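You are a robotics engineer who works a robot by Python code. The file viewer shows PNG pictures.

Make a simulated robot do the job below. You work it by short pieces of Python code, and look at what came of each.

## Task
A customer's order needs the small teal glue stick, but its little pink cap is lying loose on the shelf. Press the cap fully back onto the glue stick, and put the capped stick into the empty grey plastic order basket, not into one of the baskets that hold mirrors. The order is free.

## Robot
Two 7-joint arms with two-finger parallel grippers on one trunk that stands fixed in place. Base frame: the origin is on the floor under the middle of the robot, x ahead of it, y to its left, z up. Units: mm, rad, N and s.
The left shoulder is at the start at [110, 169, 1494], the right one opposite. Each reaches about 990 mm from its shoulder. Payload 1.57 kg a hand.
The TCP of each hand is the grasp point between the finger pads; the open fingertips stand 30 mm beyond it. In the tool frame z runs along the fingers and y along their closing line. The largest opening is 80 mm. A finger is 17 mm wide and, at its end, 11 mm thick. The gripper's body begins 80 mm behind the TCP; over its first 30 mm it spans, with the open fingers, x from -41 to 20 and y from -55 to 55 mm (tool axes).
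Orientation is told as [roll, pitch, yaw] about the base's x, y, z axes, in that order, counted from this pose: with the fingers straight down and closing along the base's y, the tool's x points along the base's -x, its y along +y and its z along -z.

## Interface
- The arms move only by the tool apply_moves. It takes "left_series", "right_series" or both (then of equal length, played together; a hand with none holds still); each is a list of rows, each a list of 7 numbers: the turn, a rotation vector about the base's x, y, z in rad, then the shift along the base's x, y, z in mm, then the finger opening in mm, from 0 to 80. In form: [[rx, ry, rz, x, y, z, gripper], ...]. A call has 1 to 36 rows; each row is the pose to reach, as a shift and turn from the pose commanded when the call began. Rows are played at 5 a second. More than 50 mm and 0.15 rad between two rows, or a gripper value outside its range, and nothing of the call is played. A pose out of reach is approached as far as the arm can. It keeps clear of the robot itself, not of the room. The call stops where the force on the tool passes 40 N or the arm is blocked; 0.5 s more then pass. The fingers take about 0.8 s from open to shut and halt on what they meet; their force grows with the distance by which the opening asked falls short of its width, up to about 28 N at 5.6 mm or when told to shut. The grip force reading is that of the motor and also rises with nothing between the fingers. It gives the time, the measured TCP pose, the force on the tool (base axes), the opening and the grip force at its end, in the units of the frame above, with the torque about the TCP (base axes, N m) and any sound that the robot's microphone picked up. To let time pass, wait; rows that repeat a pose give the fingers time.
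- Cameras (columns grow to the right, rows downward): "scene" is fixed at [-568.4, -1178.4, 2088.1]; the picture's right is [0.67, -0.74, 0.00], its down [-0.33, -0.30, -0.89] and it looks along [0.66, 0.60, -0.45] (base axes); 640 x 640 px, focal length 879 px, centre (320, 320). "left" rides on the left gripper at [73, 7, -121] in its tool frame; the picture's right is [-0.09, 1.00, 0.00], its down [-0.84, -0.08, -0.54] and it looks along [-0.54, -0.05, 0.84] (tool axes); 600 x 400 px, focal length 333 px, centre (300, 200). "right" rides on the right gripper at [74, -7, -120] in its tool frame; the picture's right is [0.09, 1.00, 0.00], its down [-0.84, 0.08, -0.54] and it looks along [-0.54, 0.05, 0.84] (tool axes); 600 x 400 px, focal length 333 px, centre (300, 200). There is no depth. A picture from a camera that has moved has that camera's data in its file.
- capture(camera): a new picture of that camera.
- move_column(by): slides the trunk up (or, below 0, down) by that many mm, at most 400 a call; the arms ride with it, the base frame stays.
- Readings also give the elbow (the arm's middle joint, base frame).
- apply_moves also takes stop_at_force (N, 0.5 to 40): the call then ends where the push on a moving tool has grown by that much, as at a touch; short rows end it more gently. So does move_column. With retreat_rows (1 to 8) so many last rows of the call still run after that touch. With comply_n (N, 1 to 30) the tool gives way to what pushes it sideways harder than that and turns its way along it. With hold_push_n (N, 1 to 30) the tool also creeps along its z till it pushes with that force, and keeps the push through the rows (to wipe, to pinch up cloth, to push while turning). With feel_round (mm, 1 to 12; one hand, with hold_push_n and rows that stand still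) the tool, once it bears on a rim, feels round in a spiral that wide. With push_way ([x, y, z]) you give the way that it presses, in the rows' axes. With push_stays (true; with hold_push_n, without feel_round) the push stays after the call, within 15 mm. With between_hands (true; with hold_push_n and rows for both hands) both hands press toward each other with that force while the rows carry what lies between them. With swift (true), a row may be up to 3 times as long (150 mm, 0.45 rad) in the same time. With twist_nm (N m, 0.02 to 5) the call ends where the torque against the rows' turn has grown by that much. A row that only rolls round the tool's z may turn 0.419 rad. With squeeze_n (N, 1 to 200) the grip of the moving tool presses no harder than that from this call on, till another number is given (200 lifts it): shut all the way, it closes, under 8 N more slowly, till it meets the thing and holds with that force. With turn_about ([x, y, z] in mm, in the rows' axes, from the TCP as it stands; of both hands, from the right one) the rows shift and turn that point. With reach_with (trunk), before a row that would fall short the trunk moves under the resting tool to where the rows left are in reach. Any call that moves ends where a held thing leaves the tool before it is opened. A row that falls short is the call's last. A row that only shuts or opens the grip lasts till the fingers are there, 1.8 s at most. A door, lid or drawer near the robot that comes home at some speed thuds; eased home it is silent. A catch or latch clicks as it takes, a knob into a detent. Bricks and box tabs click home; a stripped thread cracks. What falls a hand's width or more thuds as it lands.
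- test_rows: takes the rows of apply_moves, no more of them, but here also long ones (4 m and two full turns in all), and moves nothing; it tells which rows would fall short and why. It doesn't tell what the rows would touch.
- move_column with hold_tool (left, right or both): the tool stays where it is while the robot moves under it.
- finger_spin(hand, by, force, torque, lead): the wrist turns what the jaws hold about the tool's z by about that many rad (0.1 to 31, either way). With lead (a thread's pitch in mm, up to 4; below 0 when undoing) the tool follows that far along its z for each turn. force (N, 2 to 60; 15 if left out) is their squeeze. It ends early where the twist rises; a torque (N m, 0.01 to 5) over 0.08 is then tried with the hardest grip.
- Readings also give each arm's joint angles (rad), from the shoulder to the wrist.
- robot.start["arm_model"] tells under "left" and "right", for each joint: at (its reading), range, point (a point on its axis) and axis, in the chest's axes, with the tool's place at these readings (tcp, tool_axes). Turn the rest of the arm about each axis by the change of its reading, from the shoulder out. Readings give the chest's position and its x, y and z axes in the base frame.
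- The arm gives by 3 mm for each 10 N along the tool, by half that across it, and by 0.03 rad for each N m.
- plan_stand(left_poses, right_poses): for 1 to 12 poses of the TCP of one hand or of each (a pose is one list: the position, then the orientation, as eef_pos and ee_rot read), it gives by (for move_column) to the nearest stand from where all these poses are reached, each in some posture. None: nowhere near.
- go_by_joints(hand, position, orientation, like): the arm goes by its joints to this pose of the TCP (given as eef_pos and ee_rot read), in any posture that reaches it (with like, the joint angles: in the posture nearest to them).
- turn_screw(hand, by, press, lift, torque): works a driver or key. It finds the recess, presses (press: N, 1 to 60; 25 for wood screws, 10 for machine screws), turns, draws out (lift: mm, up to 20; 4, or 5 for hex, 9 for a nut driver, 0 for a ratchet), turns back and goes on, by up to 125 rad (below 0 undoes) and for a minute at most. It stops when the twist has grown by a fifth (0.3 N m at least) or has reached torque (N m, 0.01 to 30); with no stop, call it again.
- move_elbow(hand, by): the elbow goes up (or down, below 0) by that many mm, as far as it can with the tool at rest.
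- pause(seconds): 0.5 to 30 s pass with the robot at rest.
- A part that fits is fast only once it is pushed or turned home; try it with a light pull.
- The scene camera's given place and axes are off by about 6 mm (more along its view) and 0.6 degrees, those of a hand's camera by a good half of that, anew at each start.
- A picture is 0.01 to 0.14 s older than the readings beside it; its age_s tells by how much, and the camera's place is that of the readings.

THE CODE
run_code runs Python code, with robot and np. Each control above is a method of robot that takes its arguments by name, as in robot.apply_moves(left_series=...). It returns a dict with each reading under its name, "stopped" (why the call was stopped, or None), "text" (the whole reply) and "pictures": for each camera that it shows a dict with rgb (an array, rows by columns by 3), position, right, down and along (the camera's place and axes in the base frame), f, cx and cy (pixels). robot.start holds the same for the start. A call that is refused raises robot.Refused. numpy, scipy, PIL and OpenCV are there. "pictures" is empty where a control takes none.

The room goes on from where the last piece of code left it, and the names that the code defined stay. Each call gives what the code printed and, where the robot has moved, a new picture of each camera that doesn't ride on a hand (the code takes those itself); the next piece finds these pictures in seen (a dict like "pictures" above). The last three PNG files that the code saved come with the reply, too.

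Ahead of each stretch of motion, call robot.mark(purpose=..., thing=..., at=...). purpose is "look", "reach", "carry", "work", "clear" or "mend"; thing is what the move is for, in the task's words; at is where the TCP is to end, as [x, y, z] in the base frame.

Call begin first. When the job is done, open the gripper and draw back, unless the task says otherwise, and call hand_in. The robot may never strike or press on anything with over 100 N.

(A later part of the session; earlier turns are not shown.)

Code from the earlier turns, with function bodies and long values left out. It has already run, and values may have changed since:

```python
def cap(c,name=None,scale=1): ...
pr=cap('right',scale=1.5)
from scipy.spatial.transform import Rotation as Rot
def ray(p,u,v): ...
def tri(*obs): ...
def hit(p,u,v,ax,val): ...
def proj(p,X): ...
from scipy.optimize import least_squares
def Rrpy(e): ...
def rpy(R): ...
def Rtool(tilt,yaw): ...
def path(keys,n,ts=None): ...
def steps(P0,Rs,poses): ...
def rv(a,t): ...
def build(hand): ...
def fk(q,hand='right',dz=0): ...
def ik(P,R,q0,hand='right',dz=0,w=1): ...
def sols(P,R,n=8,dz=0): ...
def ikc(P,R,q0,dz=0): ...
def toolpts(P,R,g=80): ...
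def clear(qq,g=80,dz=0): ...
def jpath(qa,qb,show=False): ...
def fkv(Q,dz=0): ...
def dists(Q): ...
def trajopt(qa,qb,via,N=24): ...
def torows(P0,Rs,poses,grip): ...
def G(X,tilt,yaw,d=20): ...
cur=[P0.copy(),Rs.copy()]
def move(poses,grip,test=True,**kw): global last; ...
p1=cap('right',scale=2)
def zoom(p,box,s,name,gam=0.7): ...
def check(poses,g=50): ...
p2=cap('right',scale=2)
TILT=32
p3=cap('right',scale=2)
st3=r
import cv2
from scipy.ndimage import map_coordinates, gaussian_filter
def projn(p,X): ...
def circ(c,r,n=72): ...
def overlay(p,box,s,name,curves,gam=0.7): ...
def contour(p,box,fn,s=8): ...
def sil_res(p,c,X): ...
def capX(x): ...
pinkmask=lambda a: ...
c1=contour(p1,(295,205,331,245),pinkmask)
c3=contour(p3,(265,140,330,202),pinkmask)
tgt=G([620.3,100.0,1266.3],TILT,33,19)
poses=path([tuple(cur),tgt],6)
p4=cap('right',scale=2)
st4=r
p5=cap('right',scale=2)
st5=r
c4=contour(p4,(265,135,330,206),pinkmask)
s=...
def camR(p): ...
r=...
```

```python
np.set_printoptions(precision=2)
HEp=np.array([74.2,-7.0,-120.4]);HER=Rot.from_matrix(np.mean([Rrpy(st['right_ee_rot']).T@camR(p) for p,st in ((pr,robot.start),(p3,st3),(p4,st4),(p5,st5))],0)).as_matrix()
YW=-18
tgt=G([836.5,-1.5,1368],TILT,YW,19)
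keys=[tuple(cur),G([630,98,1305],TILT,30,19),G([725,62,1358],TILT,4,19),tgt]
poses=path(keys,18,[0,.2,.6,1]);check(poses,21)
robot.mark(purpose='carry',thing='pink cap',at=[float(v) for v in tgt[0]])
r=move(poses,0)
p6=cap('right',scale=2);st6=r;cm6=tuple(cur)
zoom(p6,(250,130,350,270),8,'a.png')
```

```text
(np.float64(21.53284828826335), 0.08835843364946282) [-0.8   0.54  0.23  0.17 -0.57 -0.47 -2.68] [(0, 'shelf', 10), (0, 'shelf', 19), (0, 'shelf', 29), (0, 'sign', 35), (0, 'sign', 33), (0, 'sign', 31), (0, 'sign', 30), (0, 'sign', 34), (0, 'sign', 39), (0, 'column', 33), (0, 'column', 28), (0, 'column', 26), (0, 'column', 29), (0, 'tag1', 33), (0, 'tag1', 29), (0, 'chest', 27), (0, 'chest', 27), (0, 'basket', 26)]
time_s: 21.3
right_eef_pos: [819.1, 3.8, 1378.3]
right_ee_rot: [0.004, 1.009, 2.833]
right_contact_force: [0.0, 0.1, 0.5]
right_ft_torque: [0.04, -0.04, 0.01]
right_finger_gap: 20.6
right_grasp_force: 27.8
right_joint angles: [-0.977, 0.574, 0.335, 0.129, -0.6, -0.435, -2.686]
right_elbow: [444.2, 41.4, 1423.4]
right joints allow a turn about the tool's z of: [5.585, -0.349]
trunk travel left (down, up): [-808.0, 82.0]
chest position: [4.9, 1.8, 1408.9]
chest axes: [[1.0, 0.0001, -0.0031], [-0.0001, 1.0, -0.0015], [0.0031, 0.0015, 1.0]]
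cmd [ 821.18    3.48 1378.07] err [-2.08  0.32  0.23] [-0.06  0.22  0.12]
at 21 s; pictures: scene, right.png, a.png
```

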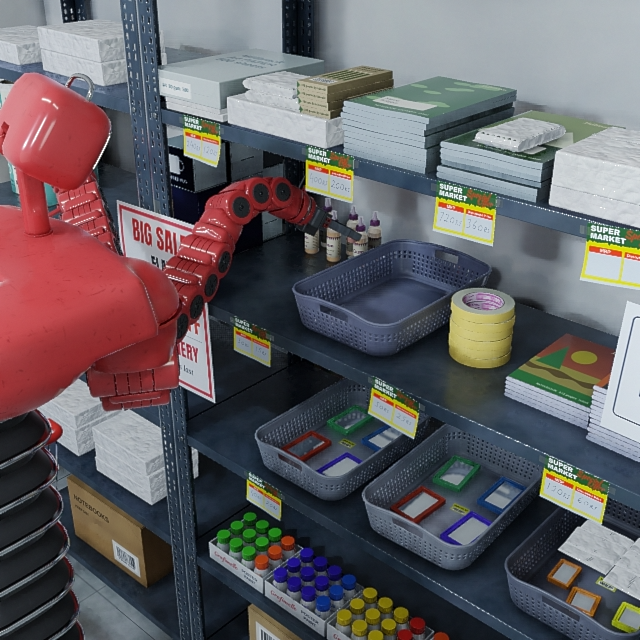

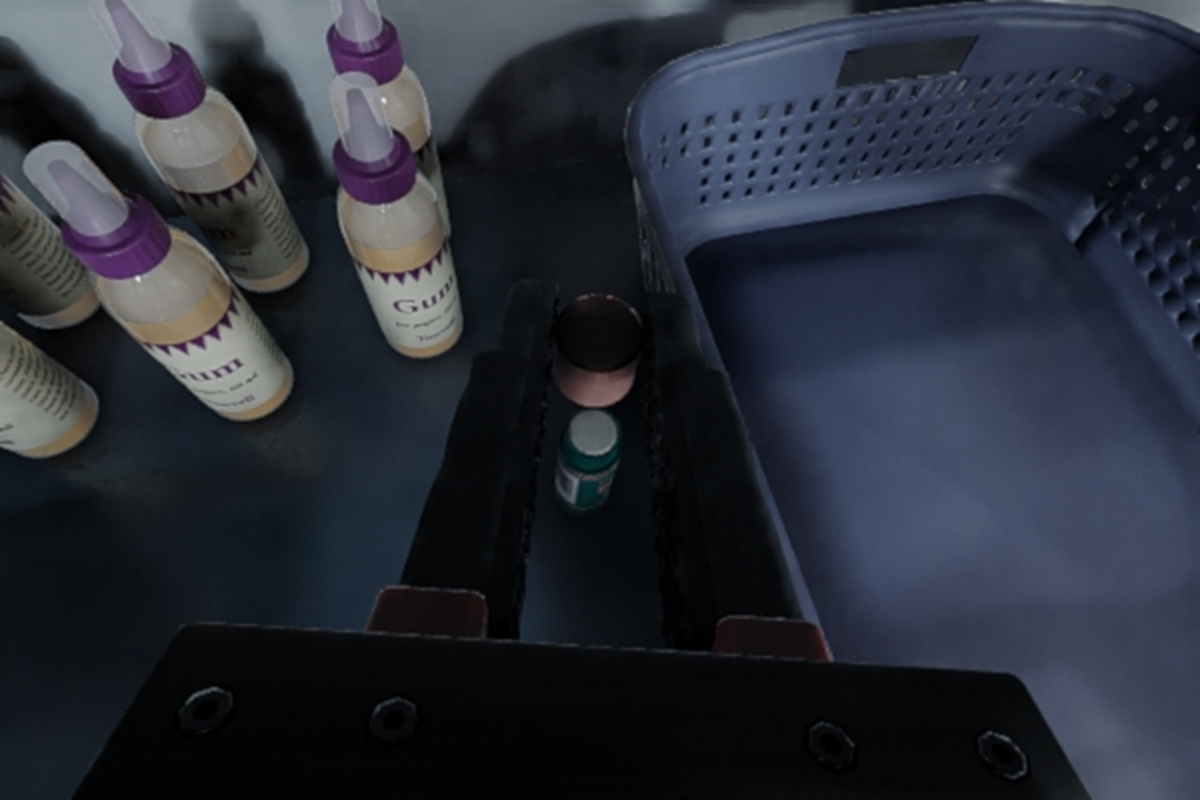

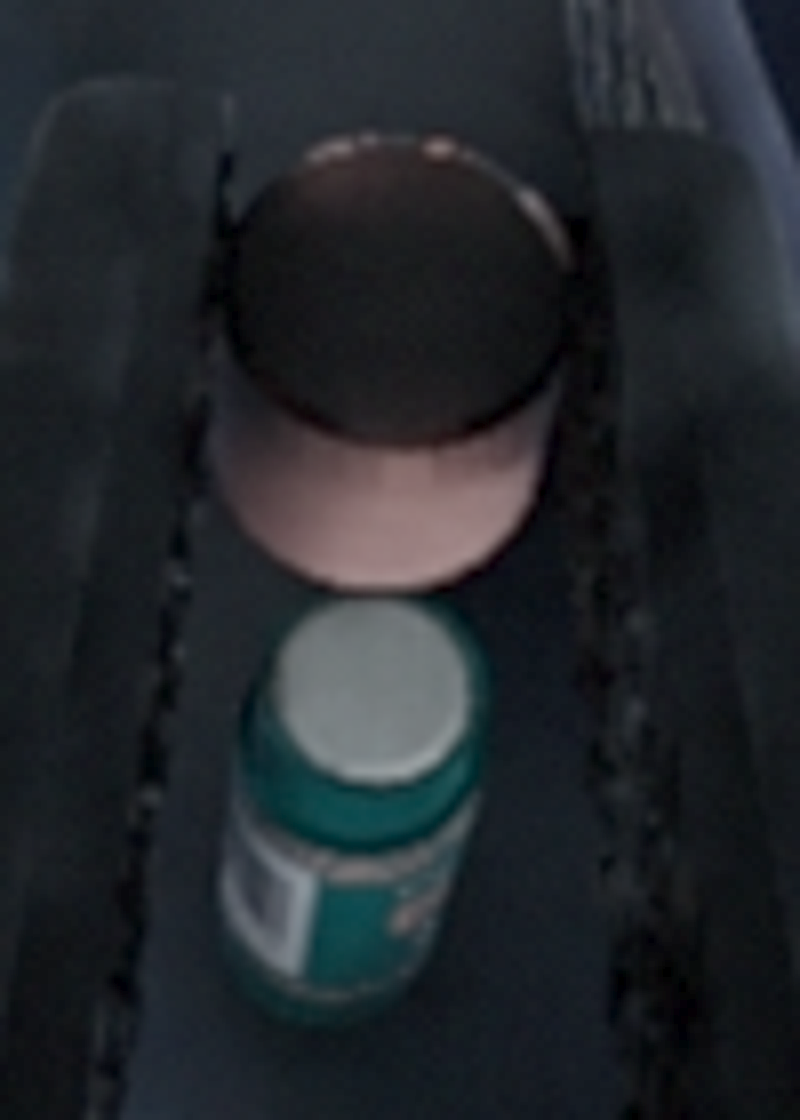

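```python
def tcam(p,st,w=0.2):
    Pt=np.array(st['right_eef_pos']);Rt=Rrpy(st['right_ee_rot'])
    pos=(1-w)*(Pt+Rt@HEp)+w*p['position'];Rc=Rot.from_matrix((1-w)*Rt@HER+w*camR(p)).as_matrix()
    o=dict(p);o.update(position=pos,right=Rc[:,0],down=Rc[:,1],along=Rc[:,2]);o['R']=Rc@HER.T;o['P']=pos-o['R']@HEp;return o
st1={'right_eef_pos':[598.2,-52.3,1426.9],'right_ee_rot':[-1.167,0.672,2.637]};st2={'right_eef_pos':[597.1,46.5,1366.2],'right_ee_rot':[-0.001,1.116,-2.691]}
t1,t2,t3,t4,t5,t6=[tcam(p,s_) for p,s_ in ((p1,st1),(p2,st2),(p3,st3),(p4,st4),(p5,st5),(p6,st6))]
def edges(p,X,ch=lambda a:a.mean(2),w=3,sel=None,hull=True):
    img=gaussian_filter(ch(p['rgb'].astype(float)),0.6);U=projn(p,X)
    H=U[cv2.convexHull(U.astype(np.float32),returnPoints=False)[:,0]];H=np.vstack([H,H[0]])
    sl=np.r_[0,np.cumsum(np.linalg.norm(np.diff(H,axis=0),axis=1))];t=np.linspace(0,sl[-1],60,endpoint=False)
    C=np.c_[np.interp(t,sl,H[:,0]),np.interp(t,sl,H[:,1])];T=np.roll(C,-1,0)-np.roll(C,1,0);N=np.c_[T[:,1],-T[:,0]];N/=np.linalg.norm(N,axis=1)[:,None];N*=np.sign(((C-C.mean(0))*N).sum(1))[:,None]
    ds=np.arange(-w,w+.01,.1);o=[]
    for c,nv in zip(C,N):
        if sel and not sel(c,nv): continue
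        pts=c+ds[:,None]*nv;v=map_coordinates(img,[pts[:,1]-.5,pts[:,0]-.5],order=3,prefilter=False);g=-np.gradient(v);k=g.argmax()
        if 0<k<len(ds)-1:o.append(pts[k])
    return np.array(o)
def capX(x): return np.vstack([circ(x[:3],x[3]-1),circ([x[0],x[1],x[2]-1],x[3]),circ([x[0],x[1],x[2]-x[4]],x[3])])
x=np.array([621,100.6,1270.5,10.8,20])
for it in range(3):
    E=[(p,edges(p,capX(x),lambda a:a[...,0],4)) for p in (t1,t3,t4)]+[(t2,edges(t2,capX(x),lambda a:a[...,0],4,lambda c,n:n[0]>0.3))]
    s=least_squares(lambda x:np.concatenate([sil_res(p,c+x[5+2*i:7+2*i],capX(x)) for i,(p,c) in enumerate(E)]+[x[5:]*1.5]),np.r_[x[:5],np.zeros(8)]);x=s.x;print(x,s.fun.std())
capfit=x[:5]
y=np.array([837,-2,1313,8.])
for it in range(3):
    E2=[(p,edges(p,circ(y[:3],y[3]),lambda a:a[...,0],5)) for p in (t2,t6)]
    s=least_squares(lambda x:np.concatenate([sil_res(p,c+x[4+2*i:6+2*i],circ(x[:3],x[3])) for i,(p,c) in enumerate(E2)]+[x[4:]*[1,1,3,3]]),np.r_[y[:4],np.zeros(4)],loss='soft_l1');y=s.x;print(y,s.fun.std())
stick=y[:4]
# cap in the tool frame, from the gripped picture
xx=capfit.copy()
for it in range(3):
    e5=edges(t5,capX(xx),lambda a:a[...,0],4,lambda c,n:abs(n[1])>0.55)
    s=least_squares(lambda v:sil_res(t5,e5,capX(np.r_[v,capfit[2:]])),xx[:2],loss='soft_l1');xx[:2]=s.x
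print('gripped',xx,s.fun.std(),s.fun.mean())
capB=t5['R'].T@(np.r_[xx[:2],xx[2]-xx[4]]-t5['P']);capA=(t5['R'].T@[0,0,1]+t4['R'].T@[0,0,1])/2
print('capB',capB,capA)
B=t6['P']+t6['R']@capB;print('cap bottom now',B,t6['R']@capA*100,'delta',stick[:3]-B)
capT=(capX(xx)-t5['P'])@t5['R']
zs=xx[2]-xx[4]
overlay(t6,(260,135,340,270),9,'a.png',[capT@t6['R'].T+t6['P'],circ(stick[:3],stick[3]),circ([*stick[:2],zs],10.3)],0.5)
overlay(t2,(415,35,495,125),12,'b.png',[circ(stick[:3],stick[3]),circ([*stick[:2],stick[2]-12],10.5),circ([*stick[:2],zs],10.3)],0.6)
```

```text
[ 621.29  101.66 1269.95   10.54   20.27    0.03    0.79    0.45   -0.46   -0.35   -0.14    0.      0.29] 0.5585527271670795
[ 621.24  101.63 1270.13   10.49   20.49   -0.02    0.82    0.33   -0.47   -0.35   -0.14    0.14    0.27] 0.6323528898227733
[ 621.22  101.62 1270.14   10.49   20.47   -0.03    0.82    0.33   -0.47   -0.35   -0.14    0.14    0.27] 0.6381785001775534
[ 833.8    -3.01 1313.85    7.66    0.74    1.17   -0.05   -0.01] 0.44743724651689537
[ 833.87   -3.   1313.78    7.64    0.66    1.14   -0.05   -0.01] 0.439174886341745
[ 833.87   -3.01 1313.76    7.64    0.67    1.16   -0.05   -0.01] 0.44074527455040263
gripped [ 621.12  100.57 1270.14   10.49   20.47] 0.18756583110396002 -0.10937226045019638
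capB [-13.51  -0.58  29.91] [ 0.85  0.   -0.53]
cap bottom now [ 836.75   -1.09 1350.96] [ -0.04  -0.02 100.  ] delta [ -2.88  -1.92 -37.2 ]
at 21 s; pictures: a.png, b.png
```

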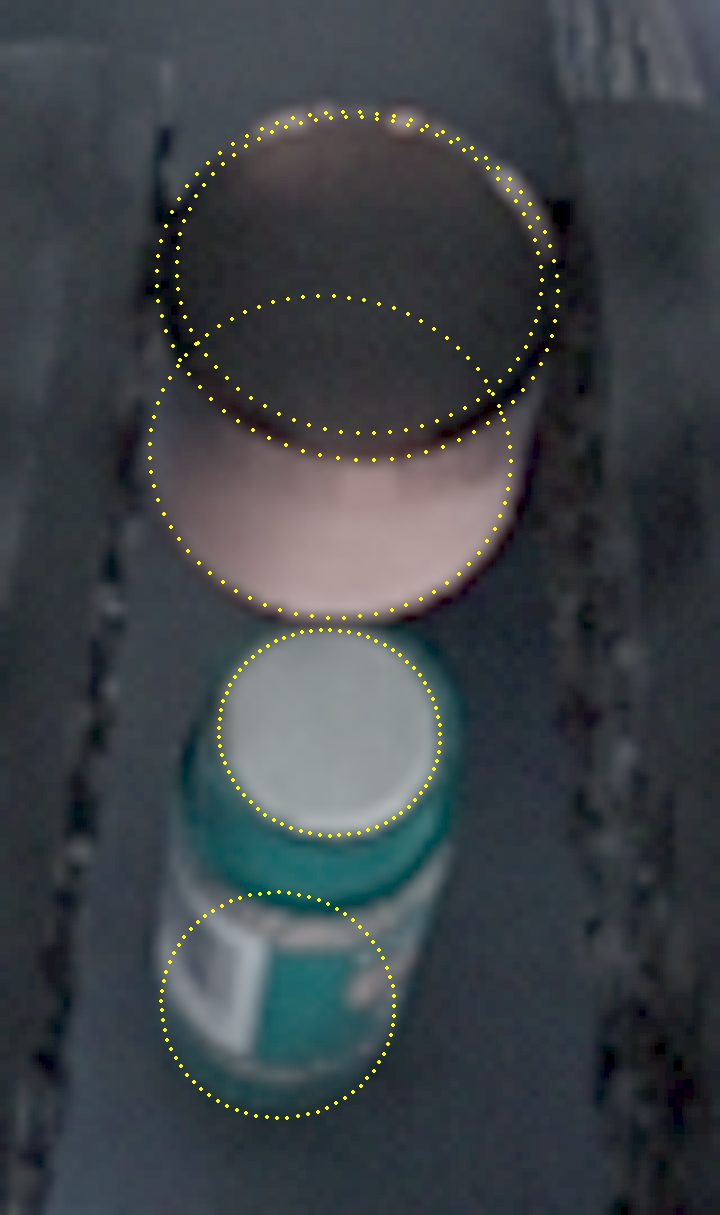

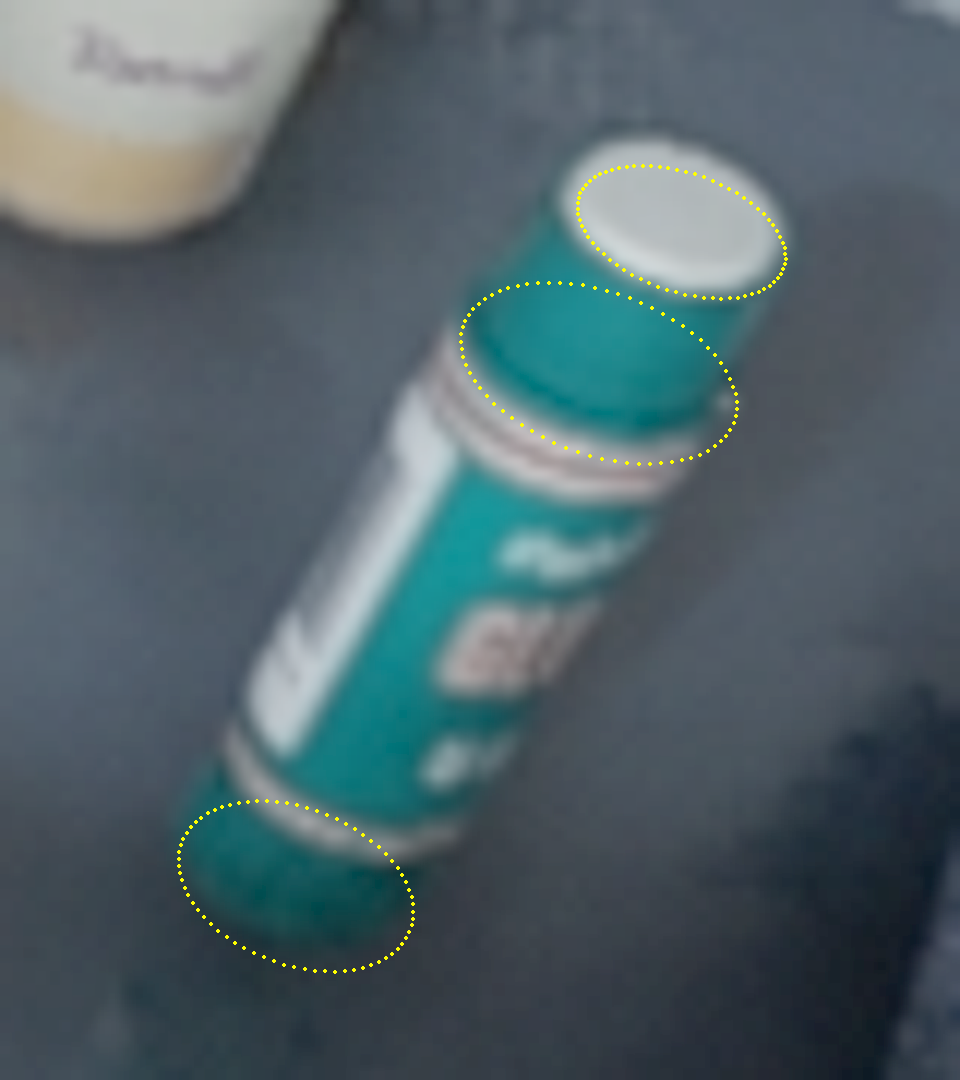

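```python
capB=capB+[0,0.35,0];capT=capT+[0,0.35,0]
d=np.array([-2.8,-1.55,-32.0])
f=np.array([.12,.32,.55,.76,.92,1.,1.])
poses=[(cur[0]+d*[min(1,a*1.5),min(1,a*1.5),a],cur[1]) for a in f]
robot.mark(purpose='carry',thing='pink cap onto the teal glue stick',at=[float(v) for v in poses[-1][0]])
r=move(poses[:-1],0,stop_at_force=4)
p7=cap('right',scale=2);st7=r;t7=tcam(p7,r)
B=t7['P']+t7['R']@capB;print('cap bottom now',B,t7['R']@capA*100,'delta',stick[:3]-B)
overlay(t7,(255,135,345,270),9,'a.png',[capT@t7['R'].T+t7['P'],circ([*stick[:2],stick[2]-12],10.5),circ([*stick[:2],zs],10.3)],0.5)
zoom(t7,(255,135,345,270),9,'b.png',0.5)
```

```text
time_s: 23.2
right_eef_pos: [820.4, 2.5, 1346.0]
right_ee_rot: [0.002, 1.008, 2.828]
right_contact_force: [-0.9, 0.1, -0.3]
right_ft_torque: [0.02, 0.04, 0.02]
right_finger_gap: 20.6
right_grasp_force: 27.7
right_joint angles: [-0.976, 0.522, 0.353, 0.168, -0.499, -0.447, -2.677]
right_elbow: [443.0, 35.1, 1385.8]
right joints allow a turn about the tool's z of: [5.585, -0.349]
trunk travel left (down, up): [-808.0, 82.0]
chest position: [5.7, 2.2, 1410.2]
chest axes: [[1.0, 0.0, -0.0032], [0.0, 1.0, -0.0015], [0.0032, 0.0015, 1.0]]
cmd [ 818.38    1.93 1346.07] err [ 2.02  0.57 -0.07] [ 0.02  0.25 -0.06]
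cap bottom now [ 837.51   -3.32 1318.78] [  0.01  -0.15 100.  ] delta [-3.64  0.31 -5.02]
at 23 s; pictures: scene, right.png, a.png, b.png
```

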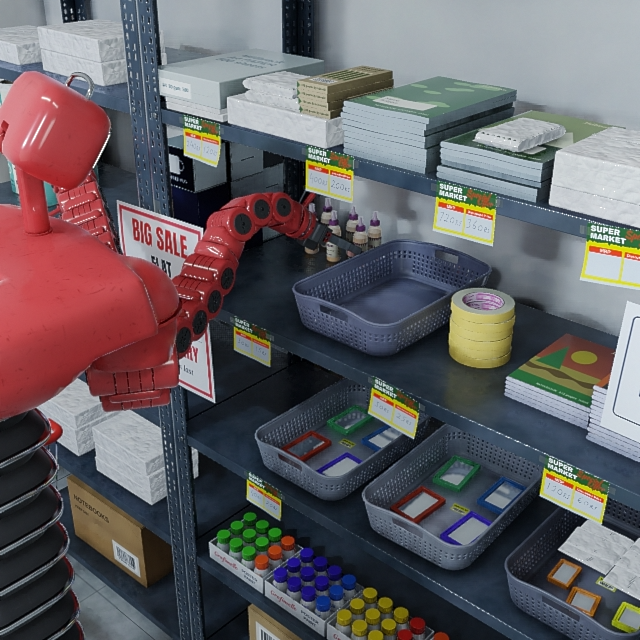

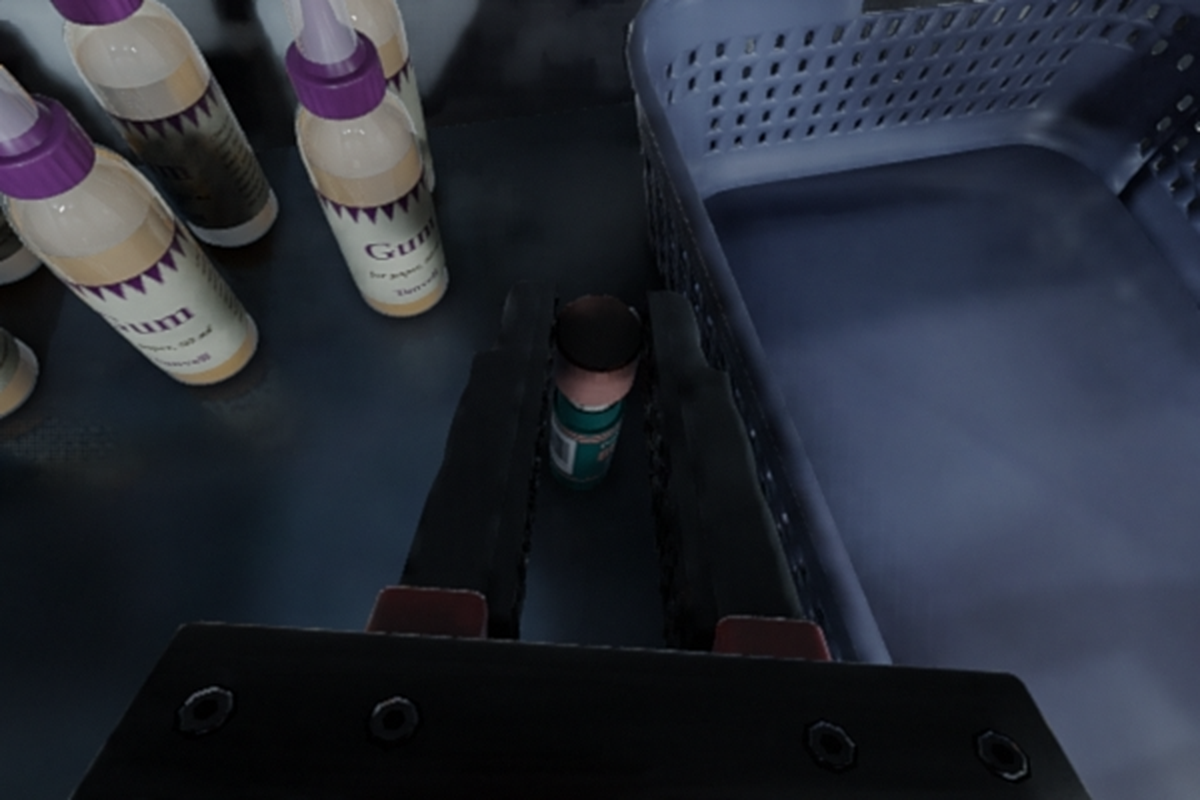

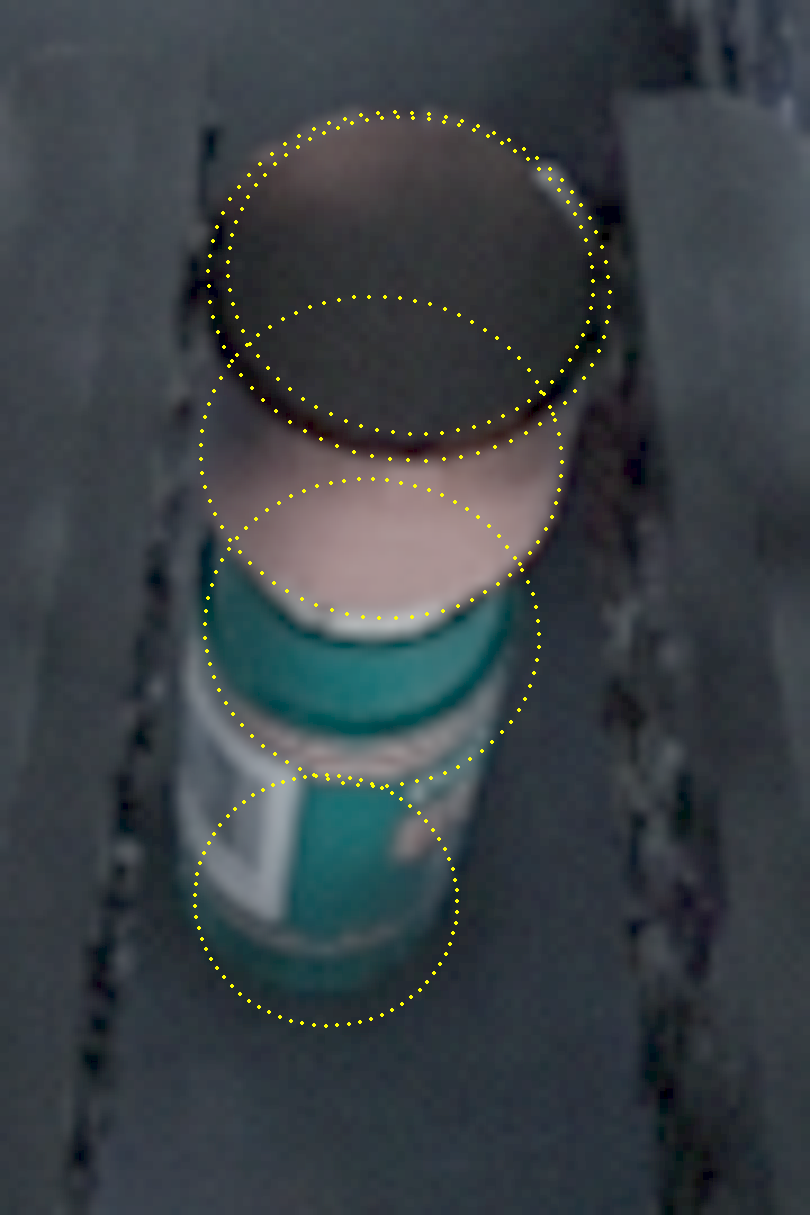

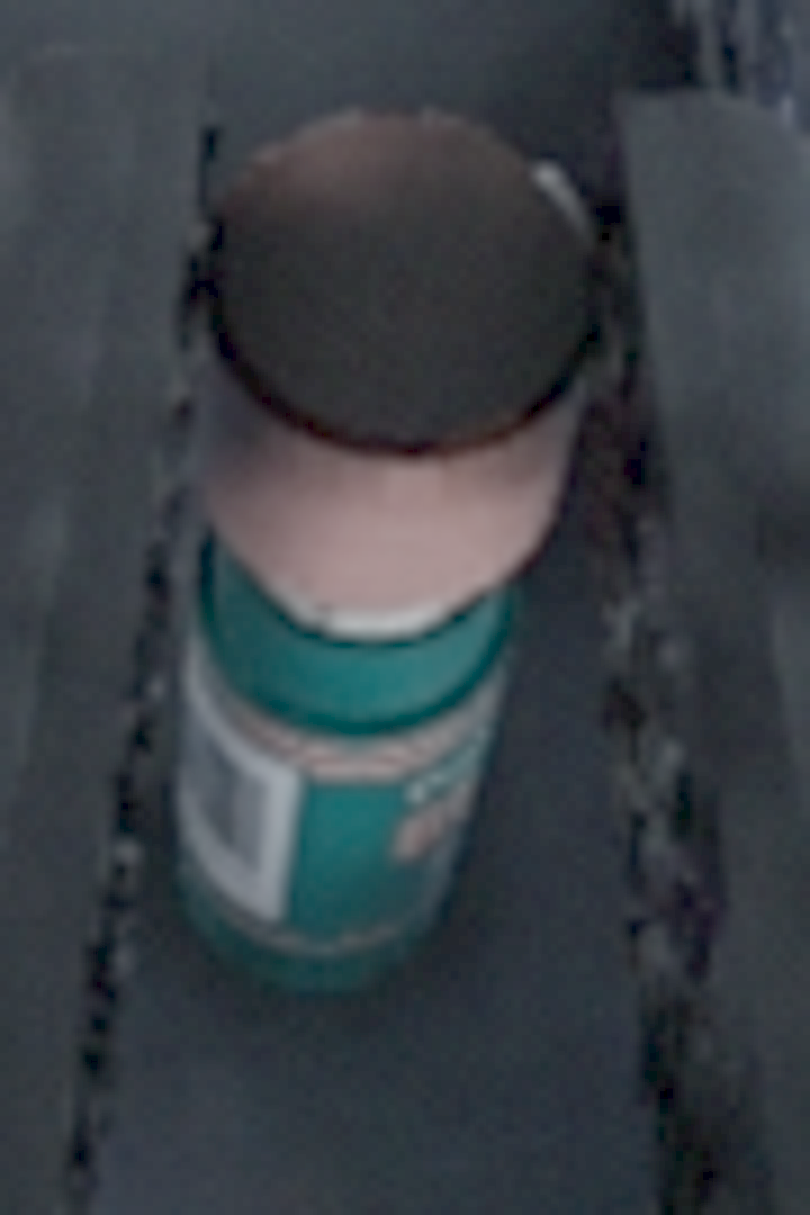

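```python
def samp(p,X):
    U=projn(p,X);return np.stack([map_coordinates(gaussian_filter(p['rgb'][...,k].astype(float),0.7),[U[:,1]-.5,U[:,0]-.5],order=1) for k in range(3)],1)
def match(t,zmax=1304):
    a=np.radians(np.linspace(180+YW-70,180+YW+70,41));S=np.array([[10.3*np.cos(k),10.3*np.sin(k),z] for k in a for z in np.arange(1252,zmax,1.)])
    ref=samp(t6,S+[*stick[:2],0]);ref=(ref-ref.mean())/ref.std()
    def f(v):
        b=samp(t,S+[v[0],v[1],0]);return ((b-b.mean())/b.std()-ref).ravel()
    best=min((least_squares(f,stick[:2]+o,diff_step=None,x_scale=1) for o in ([0,0],[2,0],[-2,0],[2,1.5],[0,-1.5])),key=lambda s:s.cost)
    return best.x,best.fun.std()
v,e=match(t7);print(v,e,'delta',v-B[:2])
overlay(t7,(255,135,345,270),9,'a.png',[circ([*v,stick[2]],stick[3]),circ([*v,stick[2]-10.5],10.3),circ([*v,zs],10.3)],0.5)
# camera motion from background features
g6,g7=[cv2.cvtColor(p['rgb'],cv2.COLOR_RGB2GRAY) for p in (p6,p7)]
sift=cv2.SIFT_create(contrastThreshold=0.01);k6,d6=sift.detectAndCompute(g6,None);k7,d7=sift.detectAndCompute(g7,None)
ms=[a for a,b in cv2.BFMatcher().knnMatch(d6,d7,k=2) if a.distance<.7*b.distance]
U6=np.array([k6[m.queryIdx].pt for m in ms])+.25;U7=np.array([k7[m.trainIdx].pt for m in ms])+.25;ok=np.linalg.norm(U6-U7,axis=1)>5;U6,U7=U6[ok],U7[ok]
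D6=np.array([ray(t6,*u)[1] for u in U6]);D7=np.array([ray(t7,*u)[1] for u in U7])
def f(x):
    T=np.array([x[0],x[1],-32.2]);n=np.cross(D6,T);n/=np.linalg.norm(n,axis=1)[:,None]
    return np.r_[333*(n*Rot.from_rotvec(x[2:]/1000).apply(D7)).sum(1),x[2:]*.08]
s=least_squares(f,np.zeros(5),loss='cauchy',f_scale=.3);print(len(U6),s.x,np.median(abs(s.fun)),t7['position']-t6['position'])
```

```text
[836.06  -2.71] 0.2759387737592461 delta [-1.45  0.61]
88 [ 1.68 -2.67  1.41 14.18 -0.14] 0.3612963103226832 [  1.03  -1.88 -32.1 ]
at 23 s; pictures: a.png
```

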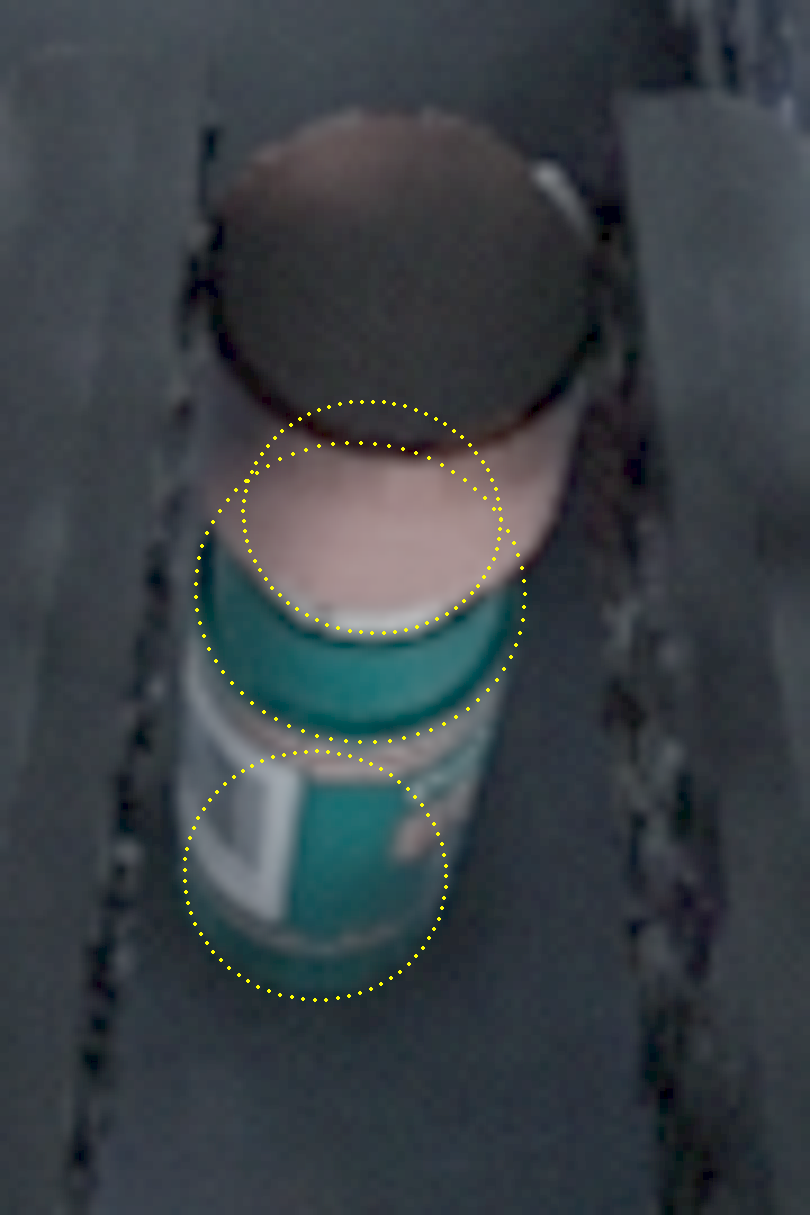

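```python
zsq=-np.array([.6,1.4,2.4,3.4,4.4,5.4,6.4,7.4,8.4,9.4,10.4])
poses=[(cur[0]+[-1.5*min(1,(i+1)/2),.6*min(1,(i+1)/2),z],cur[1]) for i,z in enumerate(zsq)]
robot.mark(purpose='work',thing='pink cap onto the teal glue stick',at=[float(a) for a in poses[-1][0]])
r=move(poses,0,stop_at_force=3)
def look(r):
    p=cap('right',scale=2);t=tcam(p,r);B=t['P']+t['R']@capB;v,e=match(t,1298)
    print('cap bottom',B,'stick',v,round(e,2),'delta',v-B[:2])
    overlay(t,(255,135,345,270),8,'a.png',[capT@t['R'].T+t['P'],circ([*v,zs],10.3)],0.5);zoom(t,(255,135,345,270),8,'b.png',0.5)
    return t
t8=look(r)
```

```text
time_s: 26.1
right_eef_pos: [816.5, 3.1, 1339.3]
right_ee_rot: [0.0, 1.009, 2.828]
right_contact_force: [-1.0, -0.8, -0.3]
right_ft_torque: [0.0, -0.02, 0.03]
right_finger_gap: 20.6
right_grasp_force: 27.2
right_joint angles: [-0.981, 0.51, 0.36, 0.178, -0.475, -0.452, -2.674]
right_elbow: [440.7, 35.5, 1379.1]
right joints allow a turn about the tool's z of: [5.585, -0.349]
trunk travel left (down, up): [-810.0, 80.0]
chest position: [5.6, 2.2, 1410.2]
chest axes: [[1.0, 0.0, -0.0031], [0.0, 1.0, -0.0015], [0.0031, 0.0015, 1.0]]
stopped in row 11 (right hand): the force on the tool changed by as much as was asked; the commanded pose now lies on the row's line, as far along as the tool got
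cmd [ 816.88    2.53 1335.67] err [-0.38  0.57  3.63] [0.06 0.18 0.03]
cap bottom [ 833.91   -2.67 1311.91] stick [834.85  -2.45] 0.27 delta [0.94 0.22]
at 26 s; pictures: scene, right.png, a.png, b.png
```

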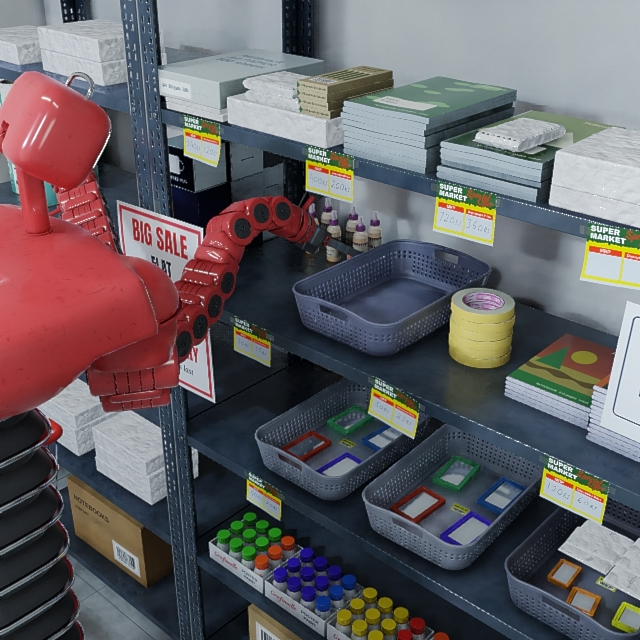

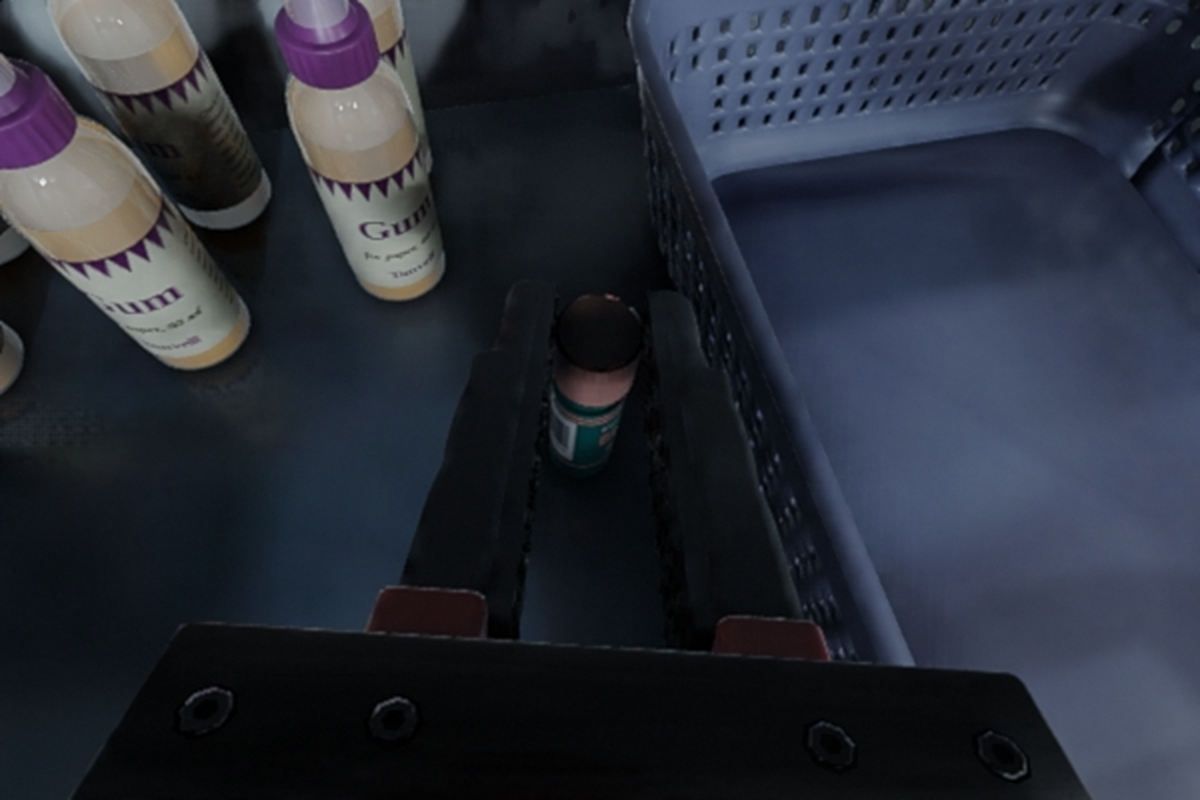

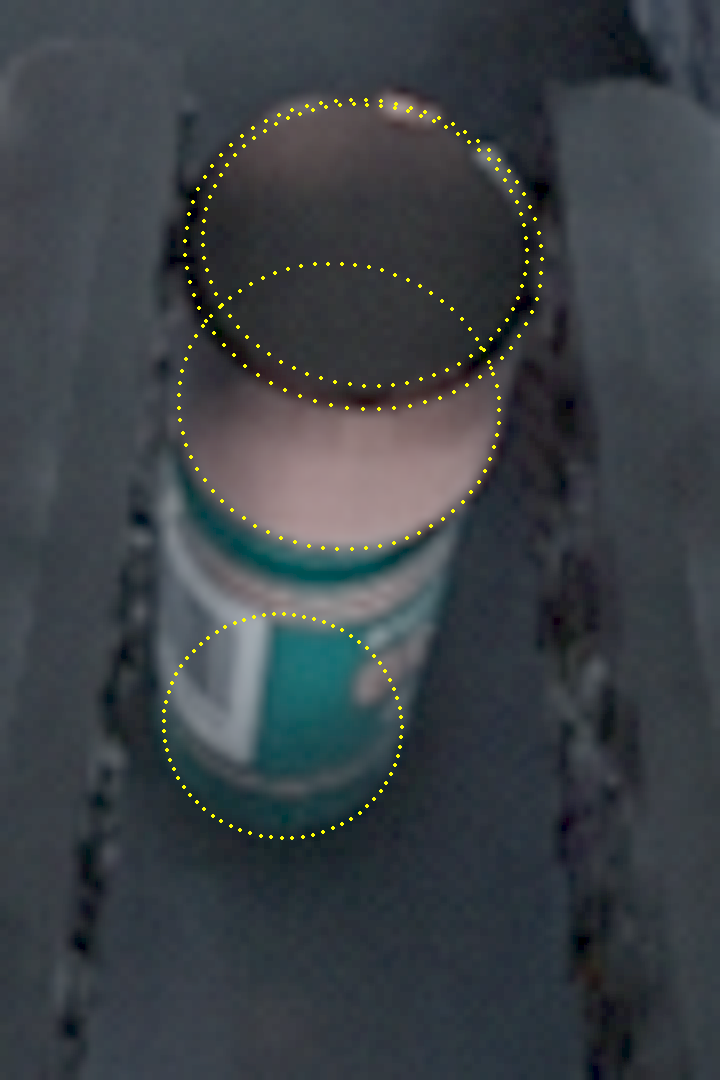

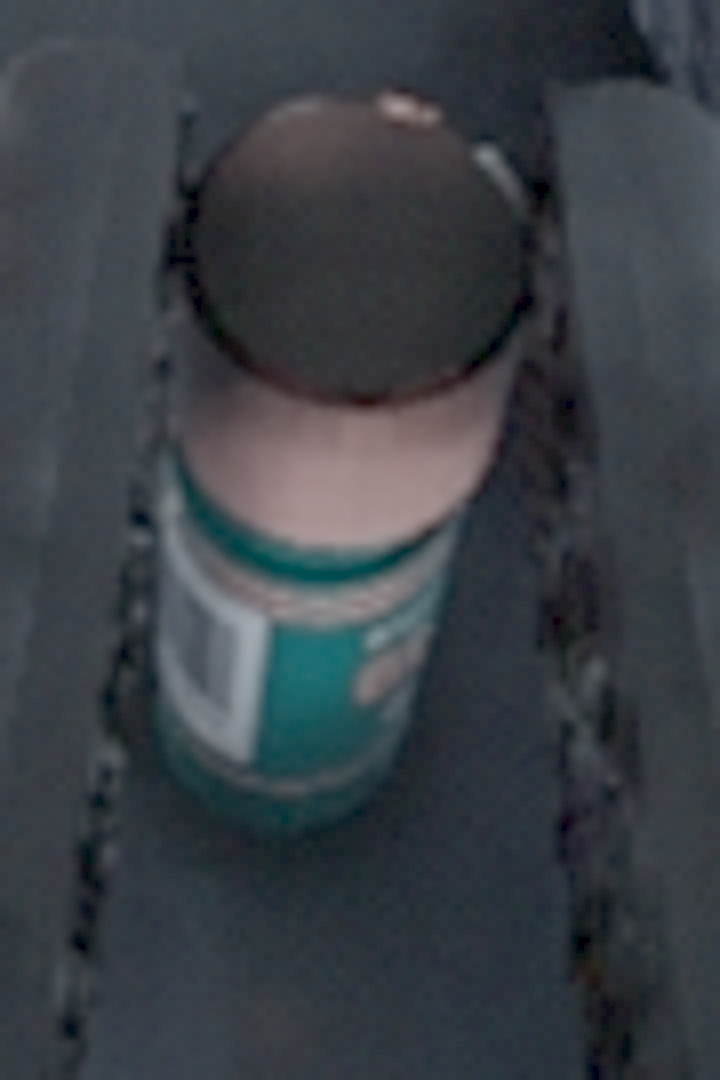

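```python
zsq=-np.r_[0,0.2,np.arange(1,15)*0.9]
poses=[(cur[0]+[0.9*min(1,(i+1)/2),.3*min(1,(i+1)/2),z],cur[1]) for i,z in enumerate(zsq)]
robot.mark(purpose='work',thing='pink cap onto the teal glue stick',at=[float(a) for a in poses[-1][0]])
r=move(poses,0,stop_at_force=16)
t9=look(r)
```

```text
time_s: 29.5
right_eef_pos: [818.4, 3.3, 1330.1]
right_ee_rot: [-0.004, 1.017, 2.824]
right_contact_force: [0.6, 0.2, 7.7]
right_ft_torque: [-0.04, -0.12, 0.0]
right_finger_gap: 20.6
right_grasp_force: 27.5
right_joint angles: [-0.979, 0.499, 0.361, 0.182, -0.459, -0.449, -2.66]
right_elbow: [443.5, 30.4, 1365.7]
right joints allow a turn about the tool's z of: [5.585, -0.349]
trunk travel left (down, up): [-810.0, 80.0]
chest position: [3.3, 2.1, 1410.7]
chest axes: [[1.0, 0.0, -0.0022], [0.0, 1.0, -0.0015], [0.0022, 0.0015, 1.0]]
cmd [ 817.4    3.4 1326.7] err [ 1.  -0.1  3.4] [-0.03 -0.47 -0.03]
cap bottom [ 835.89   -2.19 1303.1 ] stick [835.43  -2.04] 0.34 delta [-0.46  0.15]
at 29 s; pictures: scene, right.png, a.png, b.png
```

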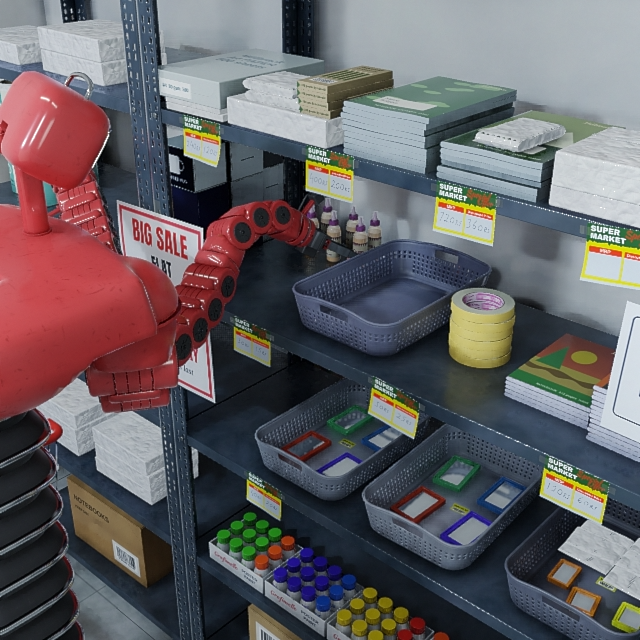

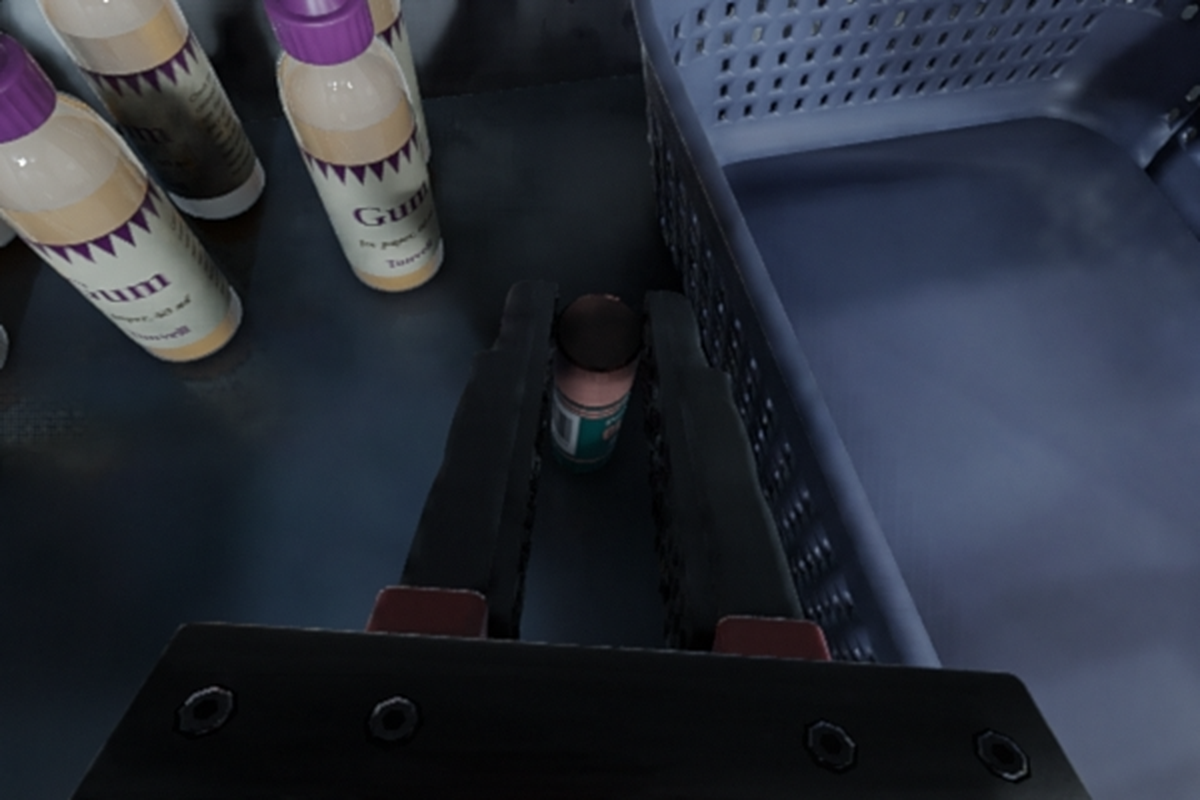

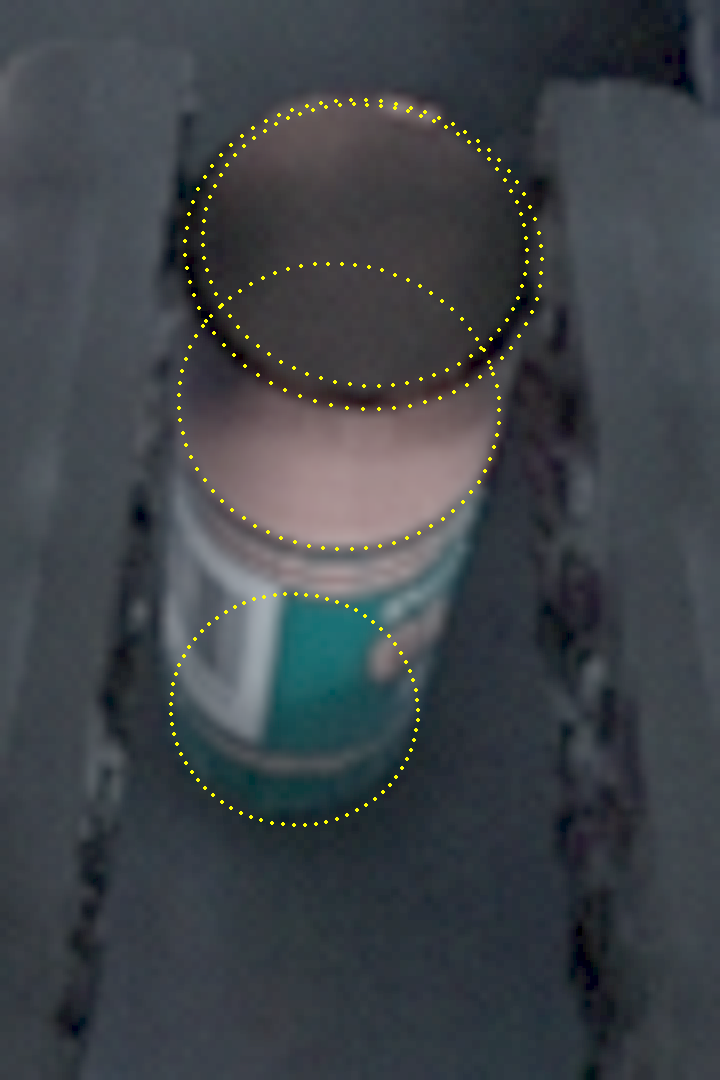

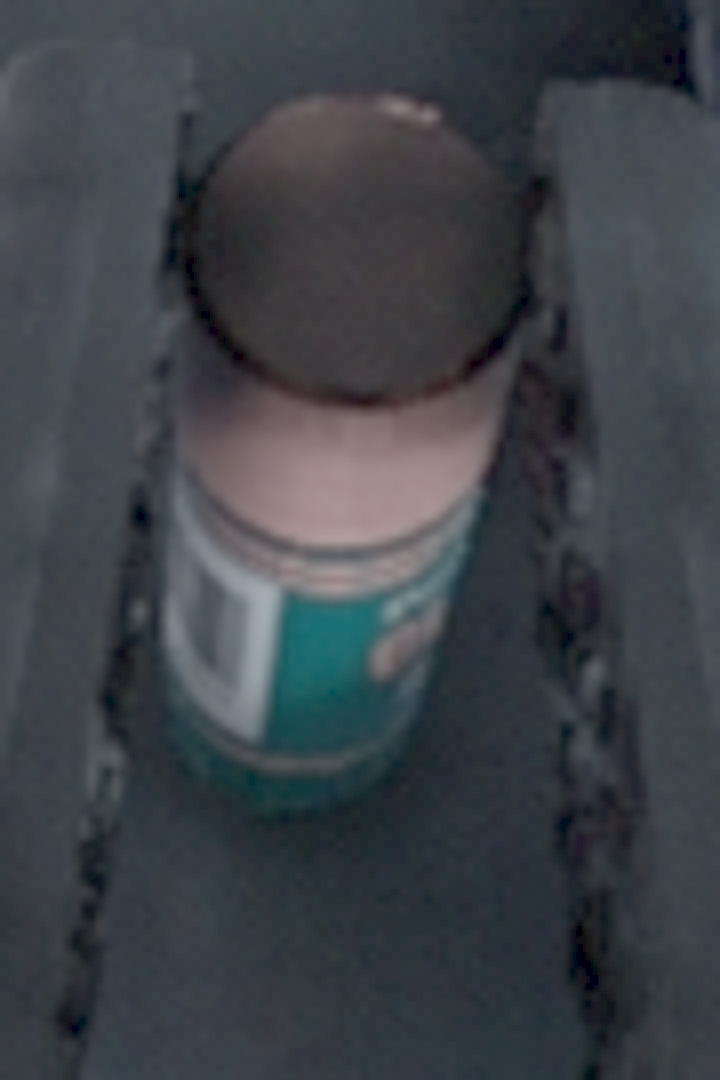

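```python
poses=[(cur[0]+[0.08*z,0,-z],cur[1]) for z in (1,2,3,4,5,6,6,6)]
robot.mark(purpose='work',thing='pink cap, pressed home',at=[float(a) for a in poses[-1][0]])
r=move(poses,0,stop_at_force=22)
t10=look(r)
```

```text
time_s: 31.5
right_eef_pos: [816.3, 3.6, 1329.8]
right_ee_rot: [-0.008, 1.027, 2.822]
right_contact_force: [0.2, 0.1, 19.5]
right_mean force: [-0.23, -0.06, 19.73]
right_ft_torque: [-0.09, -0.32, 0.02]
right_finger_gap: 20.6
right_grasp_force: 27.0
right_joint angles: [-0.977, 0.492, 0.363, 0.183, -0.454, -0.445, -2.651]
right_elbow: [444.2, 31.9, 1366.9]
right joints allow a turn about the tool's z of: [5.585, -0.349]
trunk travel left (down, up): [-810.0, 80.0]
chest position: [0.4, 3.1, 1411.1]
chest axes: [[1.0, 0.0, -0.0006], [0.0, 1.0, -0.0015], [0.0006, 0.0015, 1.0]]
heard: snap
cmd [ 817.88    3.4  1320.7 ] err [-1.58  0.2   9.1 ] [-0.09 -1.05  0.05]
cap bottom [ 834.17   -2.41 1302.73] stick [834.31  -2.32] 0.38 delta [0.14 0.09]
at 31 s; pictures: scene, right.png, a.png, b.png
```

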